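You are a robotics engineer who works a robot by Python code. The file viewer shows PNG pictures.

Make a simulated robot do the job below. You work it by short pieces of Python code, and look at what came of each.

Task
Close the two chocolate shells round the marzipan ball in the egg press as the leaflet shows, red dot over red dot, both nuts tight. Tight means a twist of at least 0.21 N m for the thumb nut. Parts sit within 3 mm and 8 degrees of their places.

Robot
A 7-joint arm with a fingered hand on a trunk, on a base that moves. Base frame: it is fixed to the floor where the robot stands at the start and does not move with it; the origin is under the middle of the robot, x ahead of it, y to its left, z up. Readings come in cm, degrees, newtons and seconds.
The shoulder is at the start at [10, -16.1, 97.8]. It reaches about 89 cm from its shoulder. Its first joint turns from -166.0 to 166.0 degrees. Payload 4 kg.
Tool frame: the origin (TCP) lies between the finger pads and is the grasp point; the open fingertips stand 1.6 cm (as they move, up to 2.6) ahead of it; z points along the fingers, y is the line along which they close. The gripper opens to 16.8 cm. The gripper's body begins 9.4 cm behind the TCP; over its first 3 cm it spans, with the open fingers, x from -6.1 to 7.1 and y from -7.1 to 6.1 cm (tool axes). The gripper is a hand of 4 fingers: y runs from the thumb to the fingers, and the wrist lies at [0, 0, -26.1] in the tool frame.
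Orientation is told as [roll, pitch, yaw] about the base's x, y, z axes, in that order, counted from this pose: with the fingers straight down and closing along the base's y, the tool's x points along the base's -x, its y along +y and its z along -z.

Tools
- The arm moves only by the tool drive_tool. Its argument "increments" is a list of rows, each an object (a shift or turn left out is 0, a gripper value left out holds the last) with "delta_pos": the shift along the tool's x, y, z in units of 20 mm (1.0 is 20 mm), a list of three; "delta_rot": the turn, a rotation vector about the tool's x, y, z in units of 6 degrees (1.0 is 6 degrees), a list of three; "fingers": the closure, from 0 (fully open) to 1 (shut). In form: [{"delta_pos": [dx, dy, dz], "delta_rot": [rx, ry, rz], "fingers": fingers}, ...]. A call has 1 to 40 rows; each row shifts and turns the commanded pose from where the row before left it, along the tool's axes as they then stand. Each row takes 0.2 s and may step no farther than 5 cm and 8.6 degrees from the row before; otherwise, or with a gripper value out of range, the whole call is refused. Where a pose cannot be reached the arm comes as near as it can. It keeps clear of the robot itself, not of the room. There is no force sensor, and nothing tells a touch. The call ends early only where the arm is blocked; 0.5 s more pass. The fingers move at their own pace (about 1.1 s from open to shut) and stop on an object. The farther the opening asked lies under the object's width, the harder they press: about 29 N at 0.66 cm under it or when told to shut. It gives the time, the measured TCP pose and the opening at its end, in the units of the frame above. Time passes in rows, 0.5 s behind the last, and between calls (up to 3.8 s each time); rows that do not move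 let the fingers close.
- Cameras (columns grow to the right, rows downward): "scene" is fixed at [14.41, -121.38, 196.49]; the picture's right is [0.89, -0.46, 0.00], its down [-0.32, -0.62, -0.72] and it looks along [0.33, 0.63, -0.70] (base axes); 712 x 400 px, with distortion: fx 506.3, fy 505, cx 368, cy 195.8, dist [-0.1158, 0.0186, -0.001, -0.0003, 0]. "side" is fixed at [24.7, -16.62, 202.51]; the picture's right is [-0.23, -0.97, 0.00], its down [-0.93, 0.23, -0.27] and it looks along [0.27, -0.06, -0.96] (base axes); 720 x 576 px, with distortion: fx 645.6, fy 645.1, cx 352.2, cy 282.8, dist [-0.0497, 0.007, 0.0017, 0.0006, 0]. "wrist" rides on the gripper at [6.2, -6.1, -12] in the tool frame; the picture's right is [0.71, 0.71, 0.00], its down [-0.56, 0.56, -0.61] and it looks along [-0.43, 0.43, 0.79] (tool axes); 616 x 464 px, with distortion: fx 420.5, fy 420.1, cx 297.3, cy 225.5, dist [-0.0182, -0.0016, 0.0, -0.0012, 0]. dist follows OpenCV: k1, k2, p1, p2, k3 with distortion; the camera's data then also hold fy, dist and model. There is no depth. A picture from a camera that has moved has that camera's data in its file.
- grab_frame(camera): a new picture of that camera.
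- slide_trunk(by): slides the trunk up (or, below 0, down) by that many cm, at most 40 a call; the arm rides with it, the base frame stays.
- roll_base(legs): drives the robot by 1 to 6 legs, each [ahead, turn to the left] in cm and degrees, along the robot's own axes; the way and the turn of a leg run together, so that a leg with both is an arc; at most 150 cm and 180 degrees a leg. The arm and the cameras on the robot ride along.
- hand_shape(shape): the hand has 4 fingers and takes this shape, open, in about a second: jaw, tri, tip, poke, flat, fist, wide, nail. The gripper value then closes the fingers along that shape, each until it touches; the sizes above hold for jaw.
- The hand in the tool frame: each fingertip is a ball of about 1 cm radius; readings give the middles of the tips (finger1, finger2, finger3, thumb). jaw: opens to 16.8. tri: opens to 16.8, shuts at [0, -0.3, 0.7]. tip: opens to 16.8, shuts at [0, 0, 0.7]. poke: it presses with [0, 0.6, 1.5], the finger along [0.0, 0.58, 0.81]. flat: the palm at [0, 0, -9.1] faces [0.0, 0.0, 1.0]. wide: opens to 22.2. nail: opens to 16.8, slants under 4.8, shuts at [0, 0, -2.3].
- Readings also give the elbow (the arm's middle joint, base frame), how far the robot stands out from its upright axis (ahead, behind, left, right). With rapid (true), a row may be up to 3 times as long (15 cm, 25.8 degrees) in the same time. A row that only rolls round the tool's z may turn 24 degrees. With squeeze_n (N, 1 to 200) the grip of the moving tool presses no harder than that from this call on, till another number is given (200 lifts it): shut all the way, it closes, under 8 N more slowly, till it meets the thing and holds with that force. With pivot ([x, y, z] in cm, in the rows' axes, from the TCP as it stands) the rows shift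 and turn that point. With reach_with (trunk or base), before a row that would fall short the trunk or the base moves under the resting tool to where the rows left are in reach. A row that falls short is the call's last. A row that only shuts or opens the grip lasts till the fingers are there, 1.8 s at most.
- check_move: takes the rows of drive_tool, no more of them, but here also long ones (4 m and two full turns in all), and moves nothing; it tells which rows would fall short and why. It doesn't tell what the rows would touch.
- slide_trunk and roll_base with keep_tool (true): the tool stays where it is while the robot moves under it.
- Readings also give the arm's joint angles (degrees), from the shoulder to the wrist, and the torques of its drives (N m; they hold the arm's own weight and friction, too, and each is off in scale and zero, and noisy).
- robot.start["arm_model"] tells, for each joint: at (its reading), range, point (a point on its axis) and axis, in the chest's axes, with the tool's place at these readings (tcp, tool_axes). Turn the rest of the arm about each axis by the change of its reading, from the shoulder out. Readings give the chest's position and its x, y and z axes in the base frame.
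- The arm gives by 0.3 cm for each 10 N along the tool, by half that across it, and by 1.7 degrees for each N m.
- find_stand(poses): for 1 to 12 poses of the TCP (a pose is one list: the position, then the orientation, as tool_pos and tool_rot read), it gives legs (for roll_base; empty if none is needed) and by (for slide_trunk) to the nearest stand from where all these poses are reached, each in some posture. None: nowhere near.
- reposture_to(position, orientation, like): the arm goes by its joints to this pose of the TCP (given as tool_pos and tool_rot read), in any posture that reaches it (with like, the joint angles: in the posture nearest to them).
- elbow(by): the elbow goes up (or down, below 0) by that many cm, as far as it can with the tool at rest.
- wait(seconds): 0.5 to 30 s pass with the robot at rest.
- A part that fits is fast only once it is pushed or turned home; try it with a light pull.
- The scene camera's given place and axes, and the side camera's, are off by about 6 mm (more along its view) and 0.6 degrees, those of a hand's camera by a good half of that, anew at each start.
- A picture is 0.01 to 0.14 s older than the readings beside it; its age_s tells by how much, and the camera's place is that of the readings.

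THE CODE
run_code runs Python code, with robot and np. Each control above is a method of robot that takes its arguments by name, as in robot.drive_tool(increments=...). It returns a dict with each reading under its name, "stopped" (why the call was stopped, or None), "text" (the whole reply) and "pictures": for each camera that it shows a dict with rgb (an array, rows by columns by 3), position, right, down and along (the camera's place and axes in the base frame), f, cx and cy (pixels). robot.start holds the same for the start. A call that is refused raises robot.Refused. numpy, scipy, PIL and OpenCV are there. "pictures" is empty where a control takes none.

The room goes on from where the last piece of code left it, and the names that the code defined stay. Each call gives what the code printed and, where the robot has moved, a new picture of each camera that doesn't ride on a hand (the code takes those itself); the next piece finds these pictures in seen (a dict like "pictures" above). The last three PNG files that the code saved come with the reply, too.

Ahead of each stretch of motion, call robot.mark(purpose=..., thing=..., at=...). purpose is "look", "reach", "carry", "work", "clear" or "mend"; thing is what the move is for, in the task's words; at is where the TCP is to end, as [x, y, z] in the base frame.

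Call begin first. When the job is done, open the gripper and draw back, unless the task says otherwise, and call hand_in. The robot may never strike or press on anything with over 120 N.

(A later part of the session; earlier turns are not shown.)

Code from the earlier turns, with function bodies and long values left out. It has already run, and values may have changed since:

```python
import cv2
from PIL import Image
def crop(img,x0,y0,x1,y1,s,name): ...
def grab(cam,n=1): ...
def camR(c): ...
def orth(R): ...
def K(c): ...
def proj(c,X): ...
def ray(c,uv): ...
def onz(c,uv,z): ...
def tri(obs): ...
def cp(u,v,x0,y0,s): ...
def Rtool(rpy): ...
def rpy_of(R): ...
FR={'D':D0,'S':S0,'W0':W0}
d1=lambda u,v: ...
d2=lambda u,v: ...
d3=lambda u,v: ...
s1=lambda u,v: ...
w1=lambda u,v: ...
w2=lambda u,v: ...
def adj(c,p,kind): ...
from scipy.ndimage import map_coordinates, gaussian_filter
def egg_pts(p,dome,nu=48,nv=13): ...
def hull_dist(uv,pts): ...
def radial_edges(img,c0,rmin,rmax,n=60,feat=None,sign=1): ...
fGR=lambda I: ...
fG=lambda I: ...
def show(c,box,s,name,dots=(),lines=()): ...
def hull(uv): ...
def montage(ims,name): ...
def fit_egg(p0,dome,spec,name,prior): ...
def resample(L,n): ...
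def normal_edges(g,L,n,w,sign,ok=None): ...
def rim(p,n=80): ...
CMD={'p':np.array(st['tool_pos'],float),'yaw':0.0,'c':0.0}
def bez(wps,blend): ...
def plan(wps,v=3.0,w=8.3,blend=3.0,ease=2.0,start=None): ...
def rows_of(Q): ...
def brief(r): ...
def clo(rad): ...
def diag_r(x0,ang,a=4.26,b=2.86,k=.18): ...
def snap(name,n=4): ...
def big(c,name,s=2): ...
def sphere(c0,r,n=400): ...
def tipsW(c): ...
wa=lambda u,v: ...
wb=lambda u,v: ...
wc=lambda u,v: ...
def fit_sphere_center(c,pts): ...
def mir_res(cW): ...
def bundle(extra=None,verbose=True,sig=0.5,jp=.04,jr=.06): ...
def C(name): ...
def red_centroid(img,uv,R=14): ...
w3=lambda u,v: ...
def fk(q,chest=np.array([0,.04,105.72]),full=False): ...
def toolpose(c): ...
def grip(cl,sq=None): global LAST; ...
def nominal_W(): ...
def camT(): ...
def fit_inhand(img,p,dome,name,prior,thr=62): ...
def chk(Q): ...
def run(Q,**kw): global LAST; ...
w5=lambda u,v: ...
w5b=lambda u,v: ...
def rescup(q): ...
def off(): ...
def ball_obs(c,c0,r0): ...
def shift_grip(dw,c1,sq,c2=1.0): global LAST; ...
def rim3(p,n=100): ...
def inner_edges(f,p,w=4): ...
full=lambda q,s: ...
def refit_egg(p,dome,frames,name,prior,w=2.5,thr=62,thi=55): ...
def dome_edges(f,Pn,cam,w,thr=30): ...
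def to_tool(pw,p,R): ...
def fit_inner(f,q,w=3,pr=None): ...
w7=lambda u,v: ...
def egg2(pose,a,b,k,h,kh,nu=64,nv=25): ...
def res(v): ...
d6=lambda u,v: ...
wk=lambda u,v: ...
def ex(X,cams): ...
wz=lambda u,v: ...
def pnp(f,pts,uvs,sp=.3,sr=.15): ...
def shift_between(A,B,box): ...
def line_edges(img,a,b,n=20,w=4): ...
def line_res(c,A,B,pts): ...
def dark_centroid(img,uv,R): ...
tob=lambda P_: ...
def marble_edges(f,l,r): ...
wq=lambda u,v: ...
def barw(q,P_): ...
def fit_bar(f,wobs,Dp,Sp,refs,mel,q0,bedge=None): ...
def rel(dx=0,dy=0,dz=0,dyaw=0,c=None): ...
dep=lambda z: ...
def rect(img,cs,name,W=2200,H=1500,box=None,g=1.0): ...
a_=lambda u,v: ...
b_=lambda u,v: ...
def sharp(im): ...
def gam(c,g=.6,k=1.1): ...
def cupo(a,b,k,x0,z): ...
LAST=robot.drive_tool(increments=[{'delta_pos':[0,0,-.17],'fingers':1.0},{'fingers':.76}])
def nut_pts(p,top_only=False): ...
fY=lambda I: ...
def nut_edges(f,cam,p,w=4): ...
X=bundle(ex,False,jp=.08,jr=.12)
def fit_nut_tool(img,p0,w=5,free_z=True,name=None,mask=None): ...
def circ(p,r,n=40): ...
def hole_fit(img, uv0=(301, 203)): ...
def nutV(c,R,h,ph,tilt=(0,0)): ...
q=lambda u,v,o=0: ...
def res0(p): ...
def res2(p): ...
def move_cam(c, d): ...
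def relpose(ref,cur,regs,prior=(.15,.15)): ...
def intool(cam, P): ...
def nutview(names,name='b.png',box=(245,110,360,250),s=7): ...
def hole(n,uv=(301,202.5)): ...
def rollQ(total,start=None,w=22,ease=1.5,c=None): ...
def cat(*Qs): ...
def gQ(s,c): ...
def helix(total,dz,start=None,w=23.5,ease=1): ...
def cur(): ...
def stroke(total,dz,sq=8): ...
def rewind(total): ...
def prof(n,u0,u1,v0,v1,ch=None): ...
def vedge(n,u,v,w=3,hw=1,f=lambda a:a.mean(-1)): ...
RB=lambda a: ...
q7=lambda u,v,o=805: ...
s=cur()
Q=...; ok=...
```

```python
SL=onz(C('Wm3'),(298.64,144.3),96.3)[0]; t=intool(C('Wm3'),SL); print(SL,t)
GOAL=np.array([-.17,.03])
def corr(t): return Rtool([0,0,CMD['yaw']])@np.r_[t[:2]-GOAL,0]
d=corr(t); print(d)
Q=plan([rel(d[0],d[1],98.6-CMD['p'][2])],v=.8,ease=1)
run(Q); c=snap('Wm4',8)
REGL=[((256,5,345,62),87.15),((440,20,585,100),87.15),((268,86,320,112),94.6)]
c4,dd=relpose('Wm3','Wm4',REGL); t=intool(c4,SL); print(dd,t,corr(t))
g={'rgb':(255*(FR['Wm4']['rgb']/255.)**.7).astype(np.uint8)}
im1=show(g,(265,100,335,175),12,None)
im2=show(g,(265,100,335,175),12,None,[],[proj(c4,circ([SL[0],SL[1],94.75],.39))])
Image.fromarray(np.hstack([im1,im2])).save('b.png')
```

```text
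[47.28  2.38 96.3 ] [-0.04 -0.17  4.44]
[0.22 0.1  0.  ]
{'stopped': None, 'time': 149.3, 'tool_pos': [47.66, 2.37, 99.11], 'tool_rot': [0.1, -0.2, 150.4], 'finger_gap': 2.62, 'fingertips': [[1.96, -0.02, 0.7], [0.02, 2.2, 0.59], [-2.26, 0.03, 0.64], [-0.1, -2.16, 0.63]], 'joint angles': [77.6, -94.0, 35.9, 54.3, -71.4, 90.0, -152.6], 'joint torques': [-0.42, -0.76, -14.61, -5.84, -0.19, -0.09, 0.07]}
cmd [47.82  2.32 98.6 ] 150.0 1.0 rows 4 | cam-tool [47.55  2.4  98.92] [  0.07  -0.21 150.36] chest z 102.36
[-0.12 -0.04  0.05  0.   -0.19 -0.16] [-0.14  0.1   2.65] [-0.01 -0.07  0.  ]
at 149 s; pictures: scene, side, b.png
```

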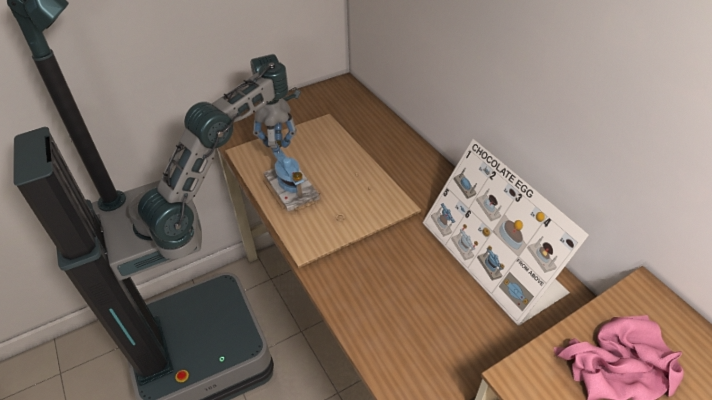

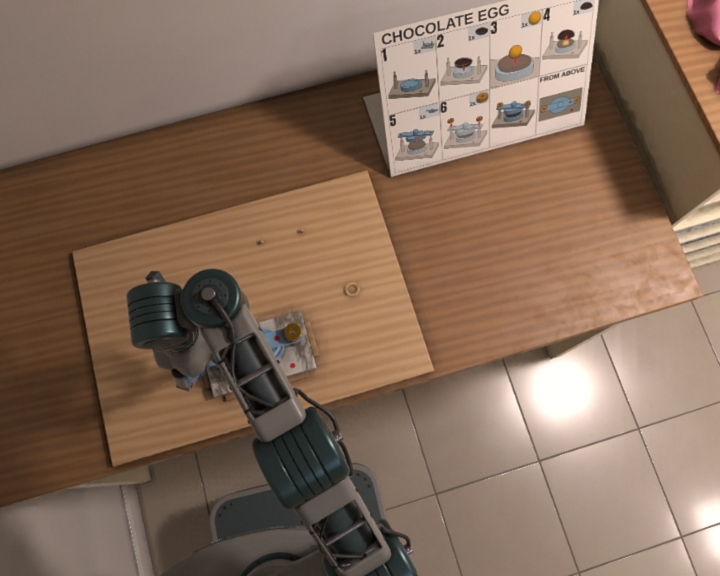

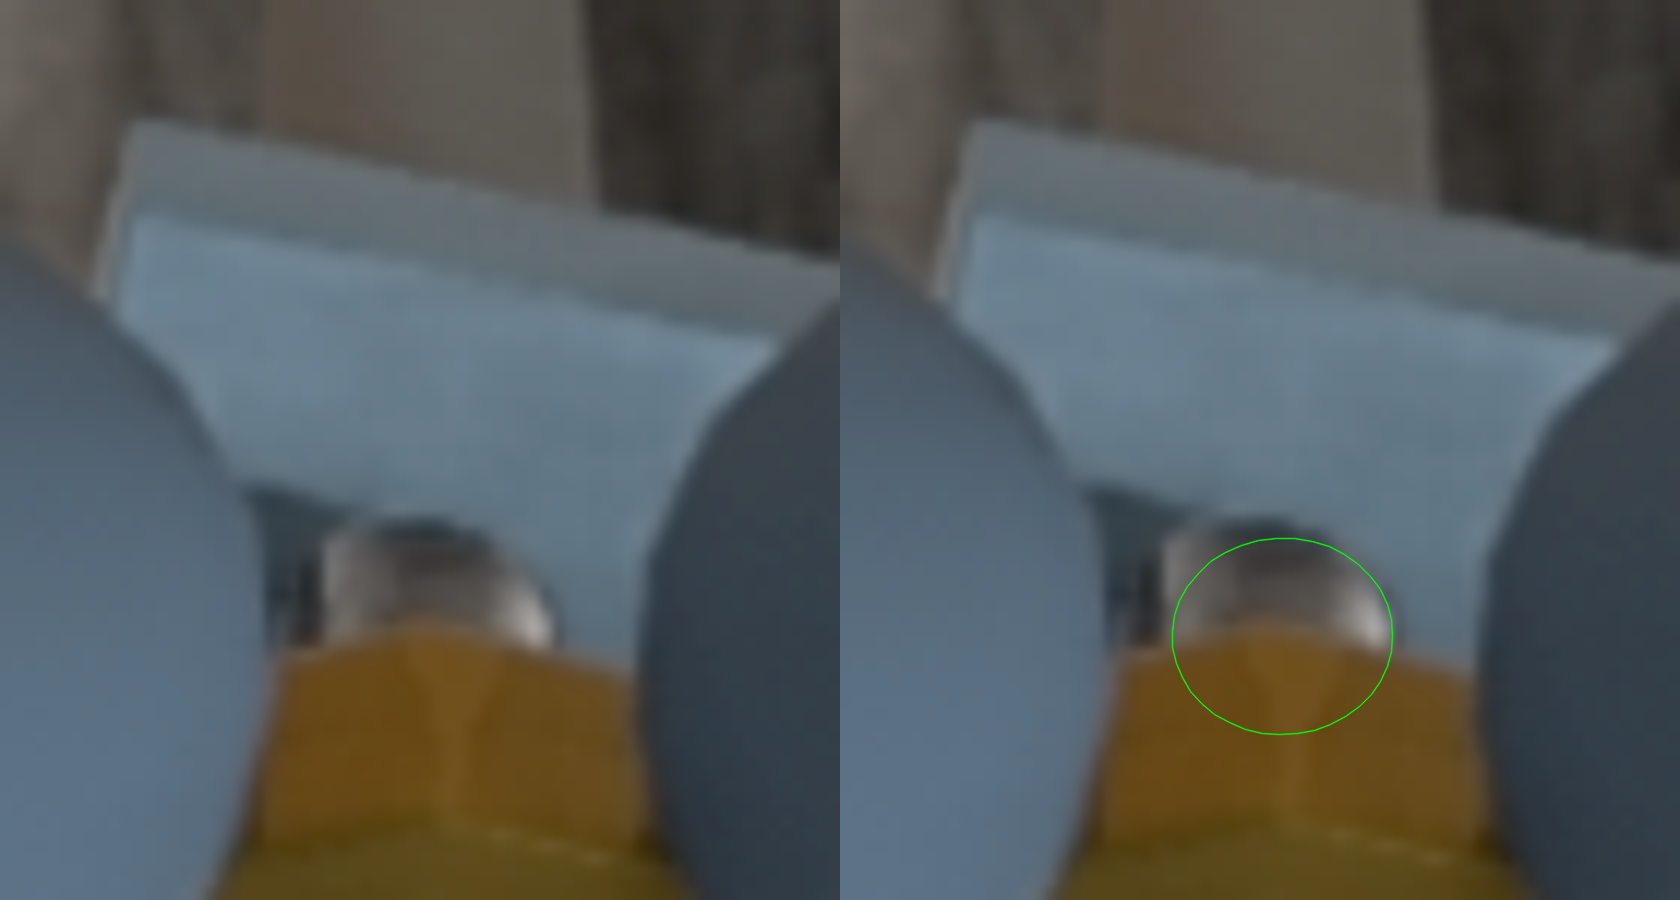

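```python
Q=plan([rel(-.02,-.07,-.6),rel(-.02,-.07,-1.7)],v=.42,ease=1,blend=.3)
robot.mark(purpose='carry',thing='thumb nut',at=[47.5,2.3,97.2])
run(Q); c=snap('Wm5',8)
c5,dd=relpose('Wm3','Wm5',REGL[:2]); t=intool(c5,SL); print(dd,t); nutview(['Wn6','Wm5'])
```

```text
{'stopped': None, 'time': 151.1, 'tool_pos': [47.7, 2.36, 97.25], 'tool_rot': [0.0, -0.2, 150.5], 'finger_gap': 2.62, 'fingertips': [[1.96, -0.02, 0.7], [0.02, 2.2, 0.59], [-2.26, 0.03, 0.64], [-0.1, -2.16, 0.63]], 'joint angles': [82.8, -98.7, 41.1, 48.9, -74.3, 89.9, -150.3], 'joint torques': [-0.08, 0.25, -15.11, -4.99, -0.3, 0.39, -0.01]}
cmd [47.8   2.25 96.9 ] 150.0 1.0 rows 6 | cam-tool [47.66  2.37 97.17] [ -0.01  -0.19 150.46] chest z 102.36
[-1.12  0.3   0.02 -0.94 -2.31  0.02] [ 0.25 -0.04  0.63]
at 151 s; pictures: scene, side, b.png
```

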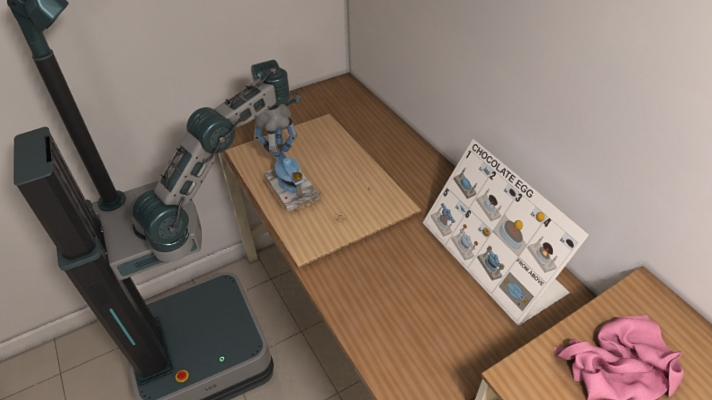

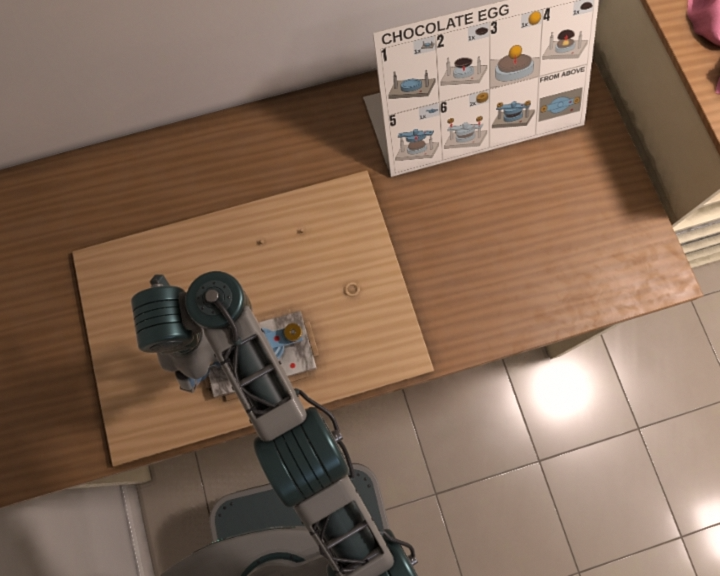

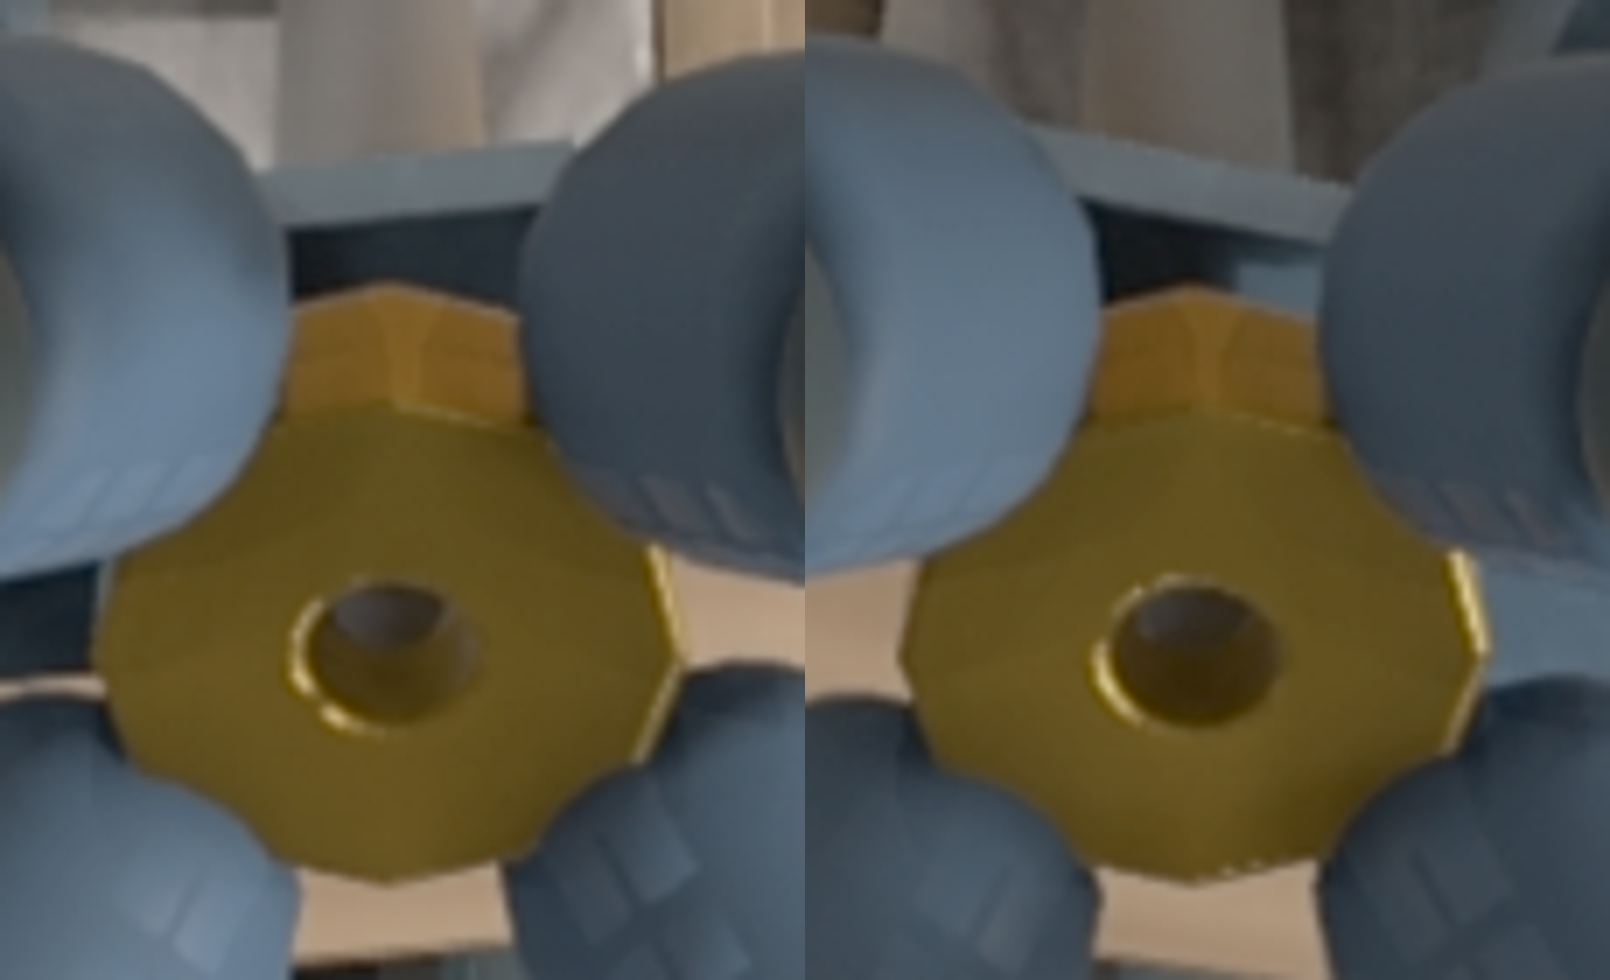

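```python
Q1=np.array([rel(),rel(-.01,.02,-.07,-3),rel(-.02,.04,-.13,-10),rel(-.03,.05,-.18,-18)])
Q=cat(Q1,helix(-426,-.1,Q1[-1],w=22.5,ease=.9))
if chk(Q):
    robot.mark(purpose='work',thing='thumb nut',at=[47.55,2.3,96.95])
    run(Q,squeeze_n=8); snap('Wm6',6); nutview(['Wn9','Wm6']); print(LAST['text'].split('\n')[9])
```

```text
23 every row is in reach
{'stopped': None, 'time': 156.5, 'tool_pos': [47.47, 2.23, 96.95], 'tool_rot': [-0.1, -0.1, 66.5], 'finger_gap': 2.79, 'fingertips': [[2.0, 0.04, 0.59], [0.01, 2.19, 0.58], [-2.26, 0.03, 0.64], [-0.1, -2.16, 0.63]], 'joint angles': [88.9, -122.0, 42.1, 47.8, 63.0, 90.1, 173.6], 'joint torques': [-0.35, 0.97, -15.04, -5.26, -0.14, -0.84, 0.08]}
cmd [47.77  2.3  96.62] -294.0 1.0 rows 23 | cam-tool [47.51  2.4  97.02] [-0.07 -0.22 66.45] chest z 102.31
joints allow a turn about the tool's z of: [10.0, -360.0]
at 157 s; pictures: scene, side, b.png
```

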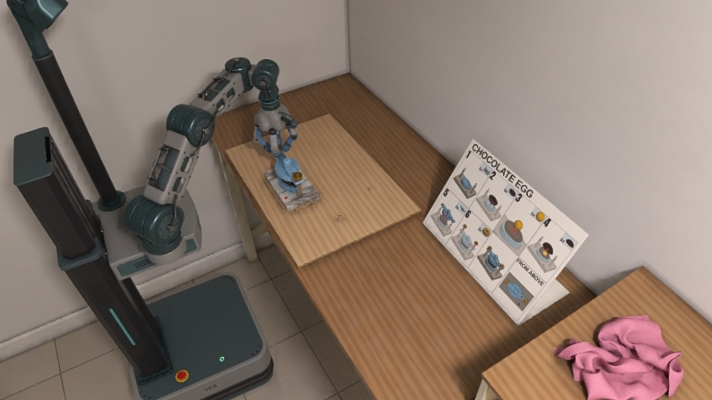

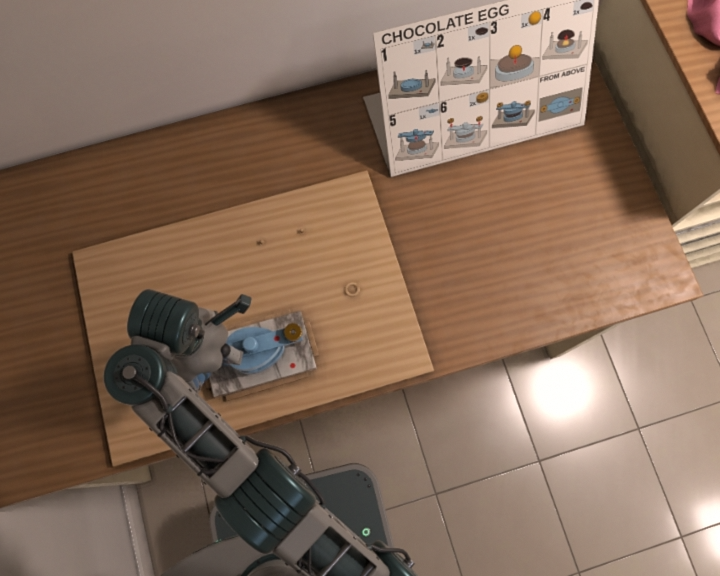

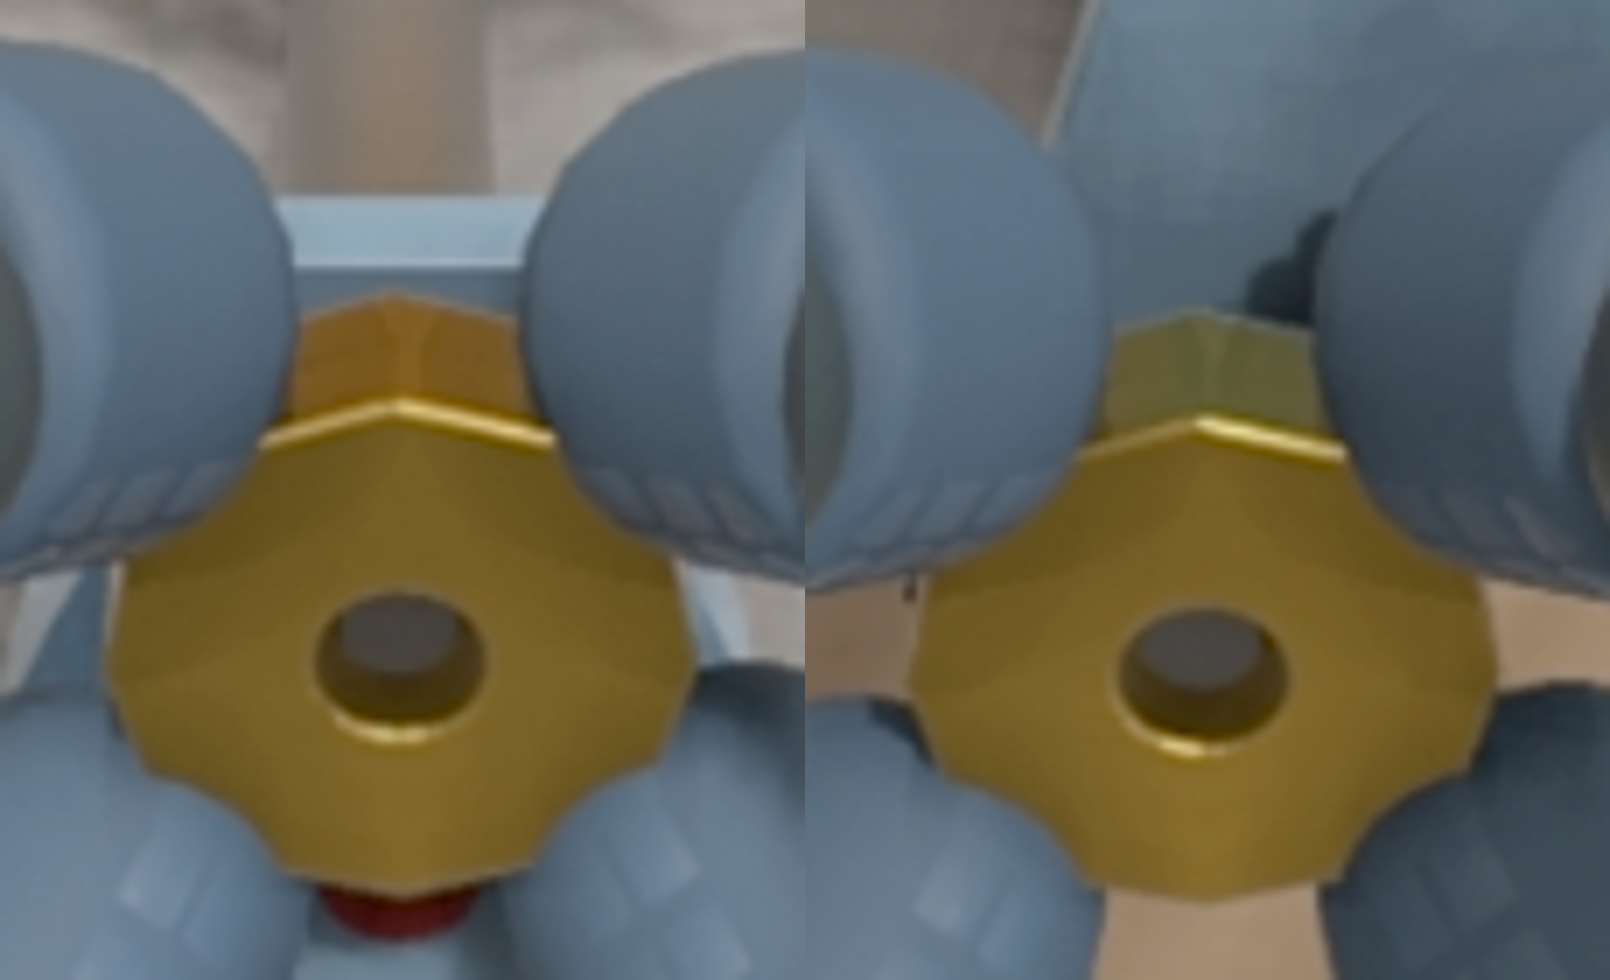

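```python
robot.mark(purpose='work',thing='thumb nut',at=[47.55,2.3,96.7])
rewind(450); snap('Wm7',4)
stroke(-444,-.1); snap('Wm8',4)
if abs(LAST['joint torques'][6])<.14:
    rewind(450); snap('Wm9',4)
    stroke(-450,-.1); snap('Wm10',6)
nutview(['Wn11','Wm8','Wn13a',list(FR)[-1]],'a.png',(262,125,345,245),5)
nutview(['Wm7','Wm9'] if 'Wm9' in FR else ['Wm7'])
```

```text
22 every row is in reach
{'stopped': None, 'time': 162.1, 'tool_pos': [47.54, 2.29, 96.97], 'tool_rot': [0.2, 0.0, 156.6], 'finger_gap': 4.04, 'fingertips': [[3.01, 0.0, 0.51], [0.0, 2.94, 0.72], [-3.02, 0.05, 0.74], [0.09, -2.98, 0.69]], 'joint angles': [83.6, -99.4, 42.7, 47.2, -76.3, 90.2, -154.4], 'joint torques': [-1.19, -0.05, -15.85, -5.07, -0.01, -0.09, 0.05]}
cmd [47.77  2.3  96.62] 156.0 0.75 rows 22 | cam-tool [47.56  2.36 96.88] [  0.04   0.12 156.61] chest z 102.54
21 every row is in reach
{'stopped': None, 'time': 167.5, 'tool_pos': [47.59, 2.36, 96.7], 'tool_rot': [0.1, -0.3, 72.3], 'finger_gap': 2.18, 'fingertips': [[2.19, -0.01, 0.64], [0.06, 2.17, 0.73], [-2.23, 0.02, 0.78], [0.0, -2.23, 0.66]], 'joint angles': [93.3, -124.8, 43.5, 46.0, 55.6, 90.6, 173.6], 'joint torques': [-0.62, 0.23, -14.99, -4.99, -0.1, -0.3, 0.09]}
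cmd [47.77  2.3  96.52] -288.0 1.0 rows 21 | cam-tool [47.63  2.41 96.63] [ 0.18 -0.42 72.17] chest z 102.38
22 every row is in reach
{'stopped': None, 'time': 173.0, 'tool_pos': [47.53, 2.28, 96.71], 'tool_rot': [-0.1, 0.1, 163.0], 'finger_gap': 4.21, 'fingertips': [[3.07, 0.05, 0.63], [0.04, 3.02, 0.69], [-3.14, -0.01, 0.74], [-0.03, -3.06, 0.68]], 'joint angles': [85.8, -101.5, 43.9, 46.0, -74.3, 89.9, -162.9], 'joint torques': [-0.39, -0.53, -15.59, -5.63, -0.15, -0.06, 0.05]}
cmd [47.77  2.3  96.52] 162.0 0.75 rows 22 | cam-tool [47.61  2.27 96.54] [ -0.09  -0.05 162.77] chest z 102.77
22 every row is in reach
{'stopped': None, 'time': 179.2, 'tool_pos': [47.46, 2.26, 96.49], 'tool_rot': [-0.1, -0.1, 72.4], 'finger_gap': 2.47, 'fingertips': [[2.06, 0.0, 0.64], [-0.06, 2.07, 0.76], [-2.19, -0.01, 0.78], [-0.01, -2.21, 0.64]], 'joint angles': [92.2, -124.1, 42.5, 47.3, 56.3, 90.0, 173.4], 'joint torques': [-0.33, 0.93, -18.12, -6.93, -0.1, -0.76, 0.08]}
cmd [47.77  2.3  96.42] -288.0 1.0 rows 22 | cam-tool [47.5   2.51 96.43] [-0.15 -0.27 72.23] chest z 101.9
at 179 s; pictures: scene, side, a.png, b.png
```

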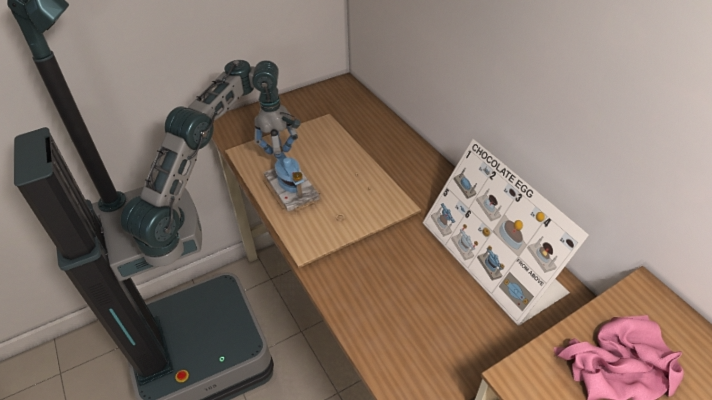

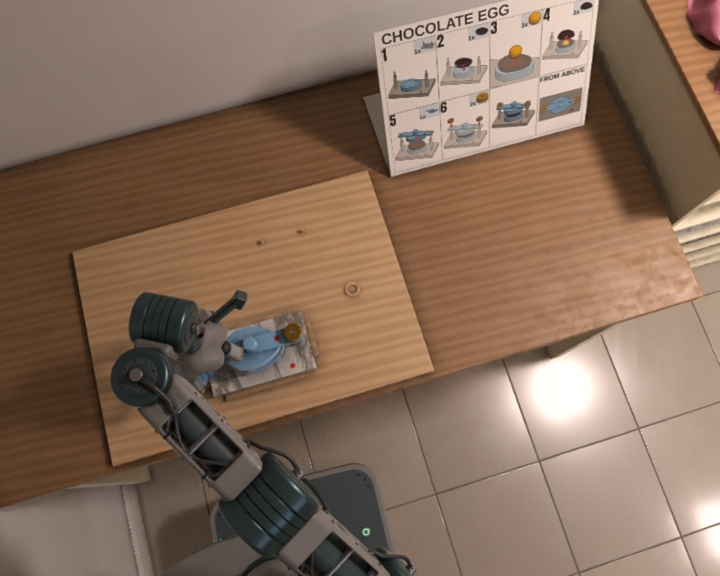

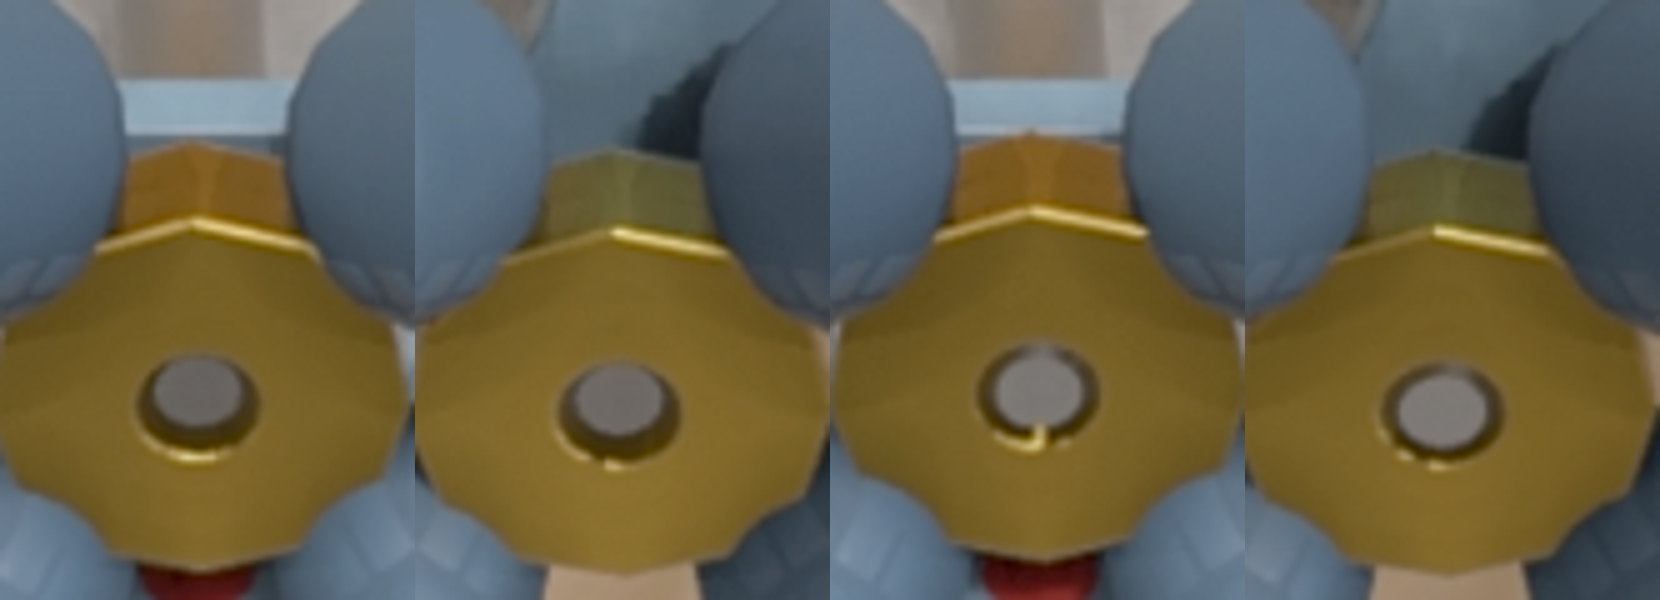

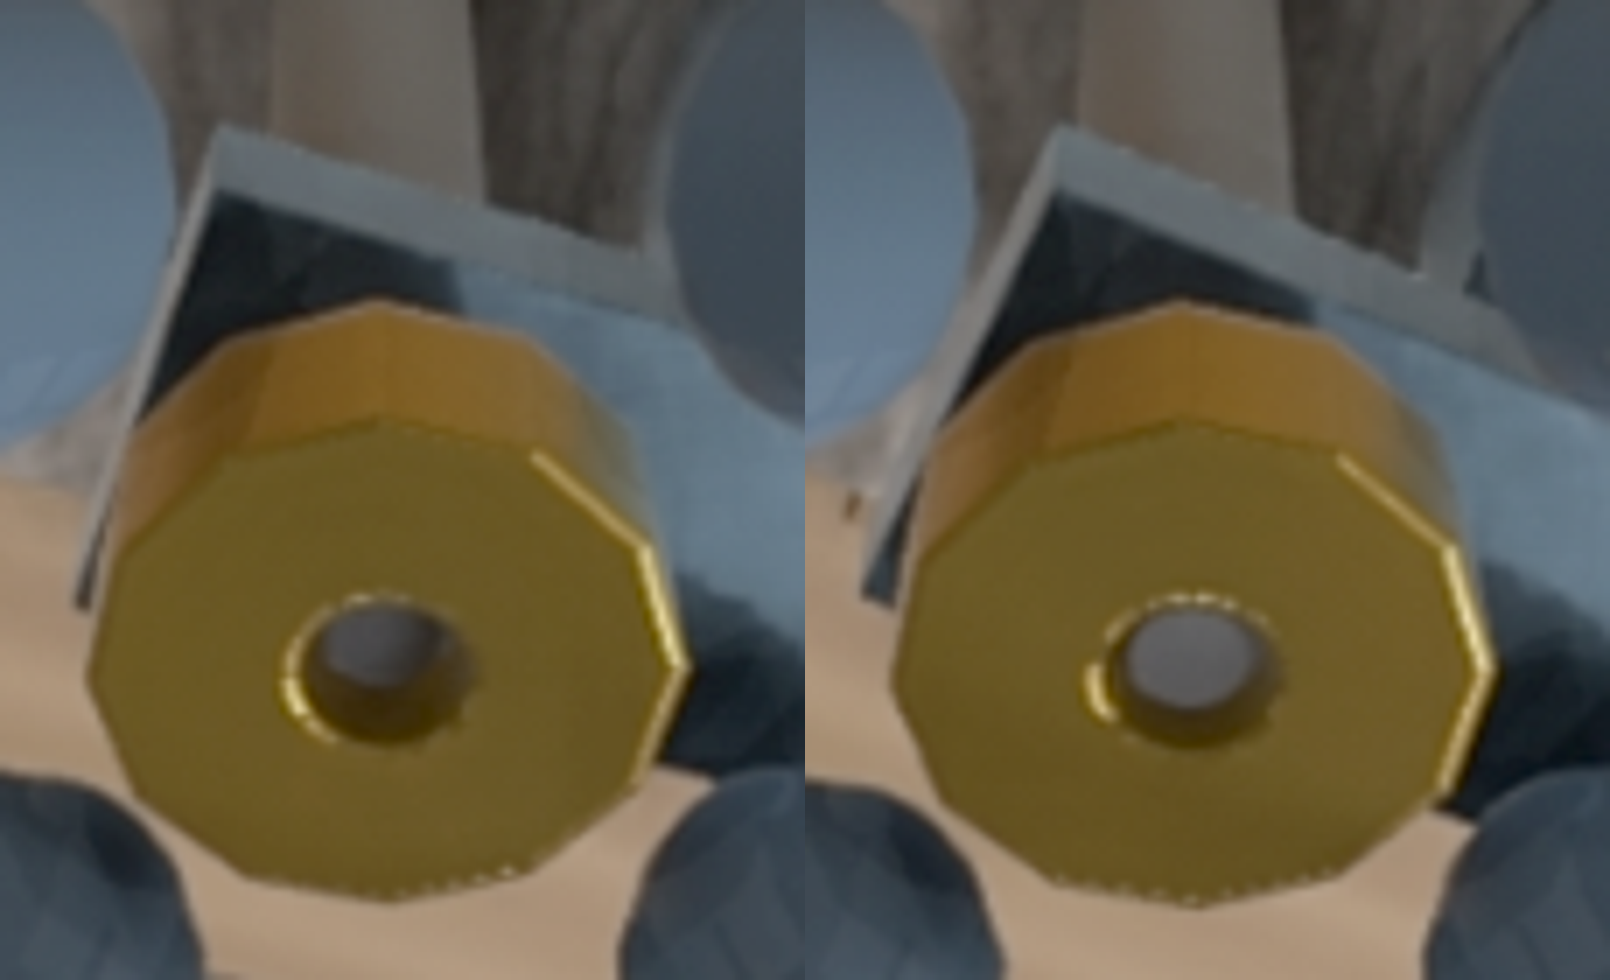

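```python
def studrel(n):
    im=FR[n]['rgb'].astype(float); B=im[...,2]; 
    sub=B[185:222,285:325]; m=np.clip((sub-(sub.max()*.55))/(sub.max()*.2),0,1); 
    vv,uu=np.mgrid[185:222,285:325]; u=(m*uu).sum()/m.sum()
    r=np.arange(190,220,.05); p=np.mean([map_coordinates(B,[r,0*r+u+k],order=3) for k in(-1,0,1)],0); far=r[np.argmin(np.gradient(gaussian_filter(p,8)))]
    G=im[...,0]; r=np.arange(160,174,.05); p=np.mean([map_coordinates(G,[r,0*r+u+k],order=3) for k in(-1,0,1)],0); near=r[np.argmax(p)]
    G=im[...,0]-im[...,2]; hv=vedge(n,u,237,5,1,lambda a:a[...,2])
    return round(u,1),round(far,2),round(near,2),hv,'far-near',round(far-near,2),'rim-far',round(hv-far,2)
for n in('Wn9','Wn11','Wn13a','Wn14b','Wn15','Wn17','Wm6','Wm8','Wm10'): print(n,studrel(n))
```

```text
Wn9 (np.float64(300.2), np.float64(215.5), np.float64(167.85), np.float64(237.45), 'far-near', np.float64(47.65), 'rim-far', np.float64(21.95))
Wn11 (np.float64(300.9), np.float64(216.75), np.float64(169.1), np.float64(238.75), 'far-near', np.float64(47.65), 'rim-far', np.float64(22.0))
Wn13a (np.float64(303.3), np.float64(214.4), np.float64(166.95), np.float64(236.65), 'far-near', np.float64(47.45), 'rim-far', np.float64(22.25))
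Wn14b (np.float64(306.4), np.float64(212.6), np.float64(166.3), np.float64(233.25), 'far-near', np.float64(46.3), 'rim-far', np.float64(20.65))
Wn15 (np.float64(306.5), np.float64(211.1), np.float64(163.85), np.float64(240.2), 'far-near', np.float64(47.25), 'rim-far', np.float64(29.1))
Wn17 (np.float64(305.3), np.float64(213.3), np.float64(169.85), np.float64(237.3), 'far-near', np.float64(43.45), 'rim-far', np.float64(24.0))
Wm6 (np.float64(298.6), np.float64(217.25), np.float64(170.45), np.float64(238.3), 'far-near', np.float64(46.8), 'rim-far', np.float64(21.05))
Wm8 (np.float64(302.0), np.float64(211.5), np.float64(171.1), np.float64(239.5), 'far-near', np.float64(40.4), 'rim-far', np.float64(28.0))
Wm10 (np.float64(301.0), np.float64(214.0), np.float64(170.95), np.float64(239.6), 'far-near', np.float64(43.05), 'rim-far', np.float64(25.6))
at 179 s; pictures: none, as the robot has not moved
```

```python
names=['Wn11','Wn13a','Wn14b','Wn17','Wm8','Wm10']; T=[]
for n in names:
    im=FR[n]['rgb'].astype(float); w=im[185:225,280:325]
    sat=(w[...,2]/(w[...,0]+1)); m=(sat>.8)&(w[...,2]>.7*w[...,2][8:32,10:36].max())
    from scipy.ndimage import label,binary_opening
    big_=cv2.resize(w,None,fx=10,fy=10,interpolation=cv2.INTER_CUBIC)
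    t=(255*(np.clip(big_,0,255)/255)**.6).astype(np.uint8); cv2.putText(t,n,(5,20),0,.6,(255,255,255),1)
    for v in range(0,400,50): cv2.line(t,(0,v),(15,v),(255,255,255),1)
    T.append(t)
    u=int(round({'Wn11':300.9,'Wn13a':303.3,'Wn14b':306.4,'Wn17':305.3,'Wm8':302.0,'Wm10':301.0}[n]))
    print(n,np.round(im[190:220,u-1:u+2].mean((1,2))).astype(int))
Image.fromarray(np.vstack([np.hstack(T[:3]),np.hstack(T[3:])])).save('a.png')
```

```text
Wn11 [ 49  50  50  50  52  54  51  59  60  60  60  60  60  61  60  60  60  60  61  55  30  19  20  19  21  68 146  83  52  56]
Wn13a [ 49  50  54  59  60  63  70  78  80  80  80  81  81  81  79  79  80  80  80  81  83  85  94 127 117  69  54  55  56  57]
Wn14b [ 55  63  71  76  78  80  83  83  83  83  84  84  84  83  83  83  84  85  78  39  43 120 148  75  52  58  59  59  58  58]
Wn17 [45 45 45 46 48 48 33 32 37 56 75 76 75 76 76 76 75 76 75 76 76 76 75 54 22 30 63 55 52 53]
Wm8 [ 52  53  54  55  55  57  59  57  61  66  66  65  66  65  65  65  65  66  66  66  67  57  25  17  19  18  27  70 108  74]
Wm10 [48 48 49 49 50 51 54 50 44 48 68 82 82 82 82 81 81 81 81 82 81 82 82 78 48 20 22 60 96 65]
at 179 s; pictures: a.png
```

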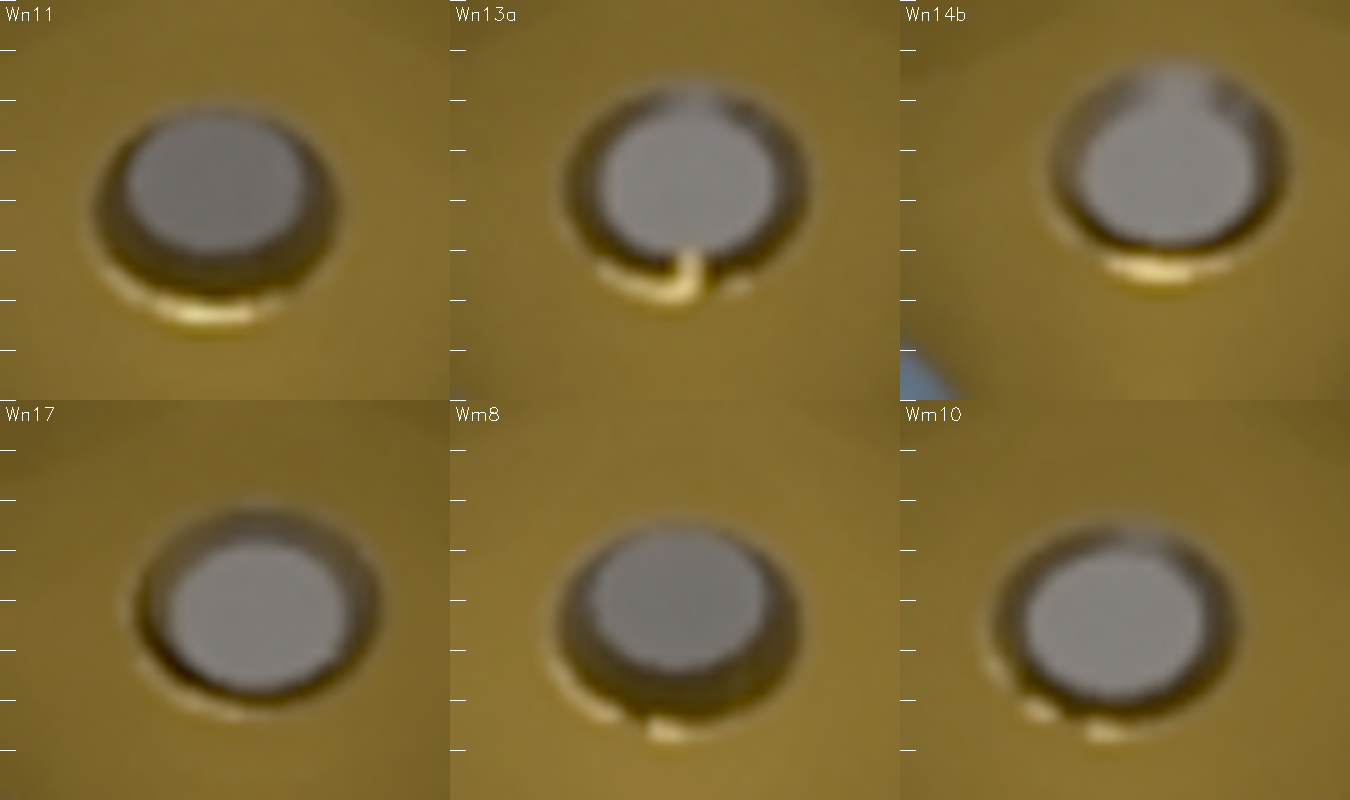

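```python
robot.mark(purpose='work',thing='thumb nut',at=[47.55,2.3,96.55])
Qb=gQ(cur(),.75); Q=cat(Qb,helix(270,.03,Qb[-1]))
if chk(Q):
    run(Q); snap('Wm11',4); print(vedge('Wm11',302,238,5,1,RB))
    nutview(['Wn16','Wm11'])
```

```text
14 every row is in reach
{'stopped': None, 'time': 183.3, 'tool_pos': [47.16, 2.31, 96.99], 'tool_rot': [0.0, -0.3, -17.1], 'finger_gap': 4.17, 'fingertips': [[3.05, -0.09, 0.59], [-0.01, 2.97, 0.74], [-2.82, 0.02, 0.63], [-0.02, -3.11, 0.71]], 'joint angles': [86.3, -111.7, 28.1, 70.4, 0.9, 81.2, -48.4], 'joint torques': [-0.72, 0.29, -10.61, -5.82, 0.0, -1.4, -0.04]}
cmd [47.77  2.3  96.45] -18.0 0.75 rows 14 | cam-tool [47.33  2.29 96.94] [  0.09  -0.48 -17.16] chest z 102.18
235.25
at 184 s; pictures: scene, side, b.png
```

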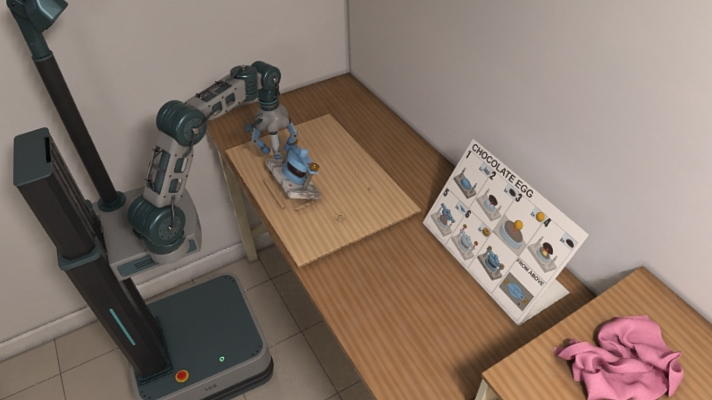

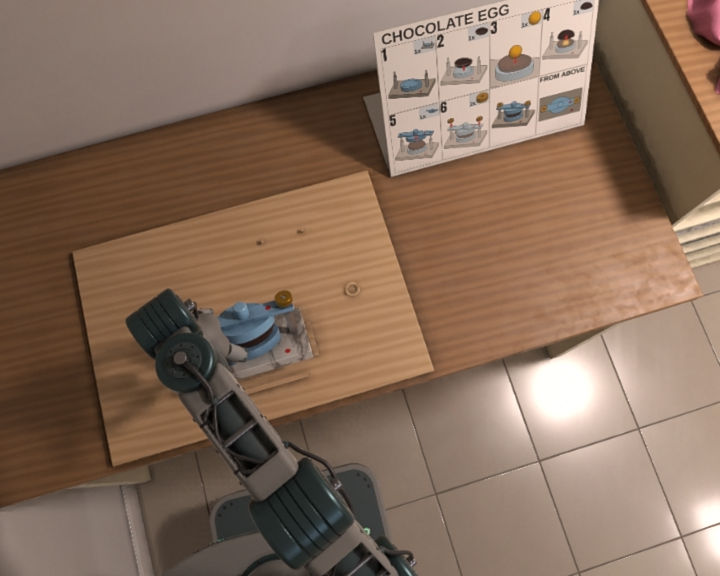

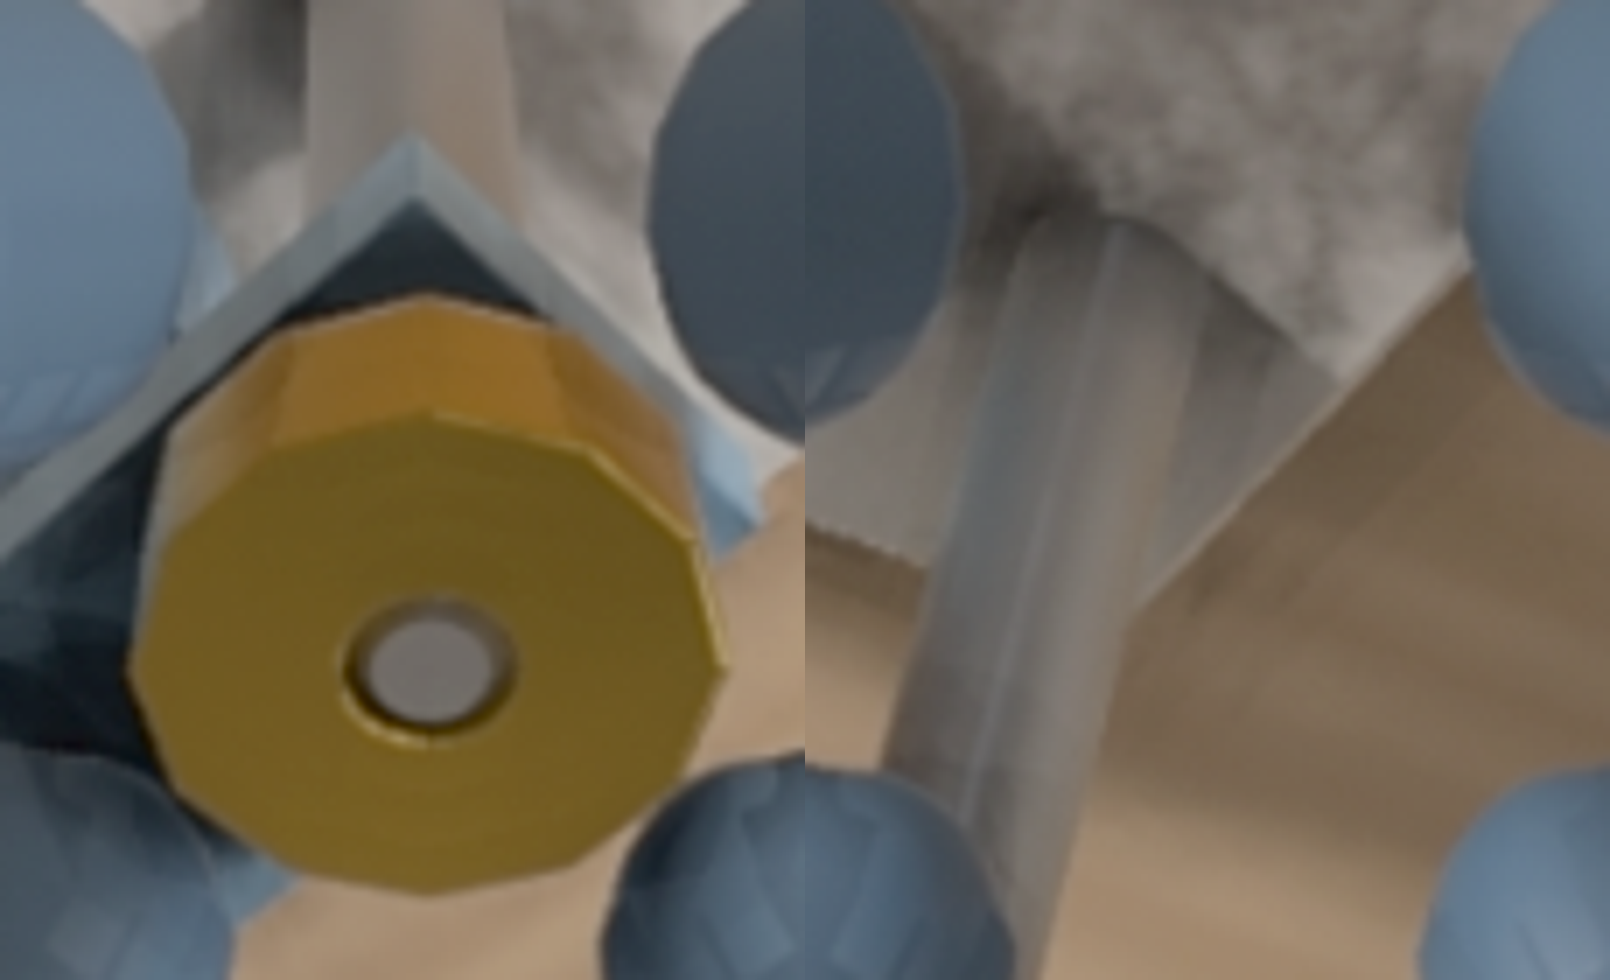

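```python
print(LAST['text'])
c=snap('Wx0',6); big(c,'a.png')
s=grab('side',12); sc=grab('scene',12)
FR['Dx0']=dict(s,kind='D'); FR['Sx0']=dict(sc,kind='S')
crop(s['rgb'],150,265,350,415,7,'b.png')
crop(sc['rgb'],235,95,355,225,10,'c.png')
```

```text
time: 183.3
tool_pos: [47.16, 2.31, 96.99]
tool_rot: [0.0, -0.3, -17.1]
finger_gap: 4.17
shape: jaw
fingertips: [[3.05, -0.09, 0.59], [-0.01, 2.97, 0.74], [-2.82, 0.02, 0.63], [-0.02, -3.11, 0.71]]
joint angles: [86.3, -111.7, 28.1, 70.4, 0.9, 81.2, -48.4]
joint torques: [-0.72, 0.29, -10.61, -5.82, 0.0, -1.4, -0.04]
elbow: [20.92, -9.95, 124.08]
joints allow a turn about the tool's z of: [290.0, -120.0]
trunk travel left (down, up): [-50.4, 8.6]
robot x, y, heading: [-0.01, 0.17, -0.1]
stands out: [54.8, 25.5, 26.7, 26.7]
chest position: [-0.02, -0.11, 102.18]
chest axes: [[1.0, 0.0003, 0.0011], [-0.0003, 1.0, 0.0002], [-0.0011, -0.0002, 1.0]]
at 184 s; pictures: a.png, b.png, c.png
```

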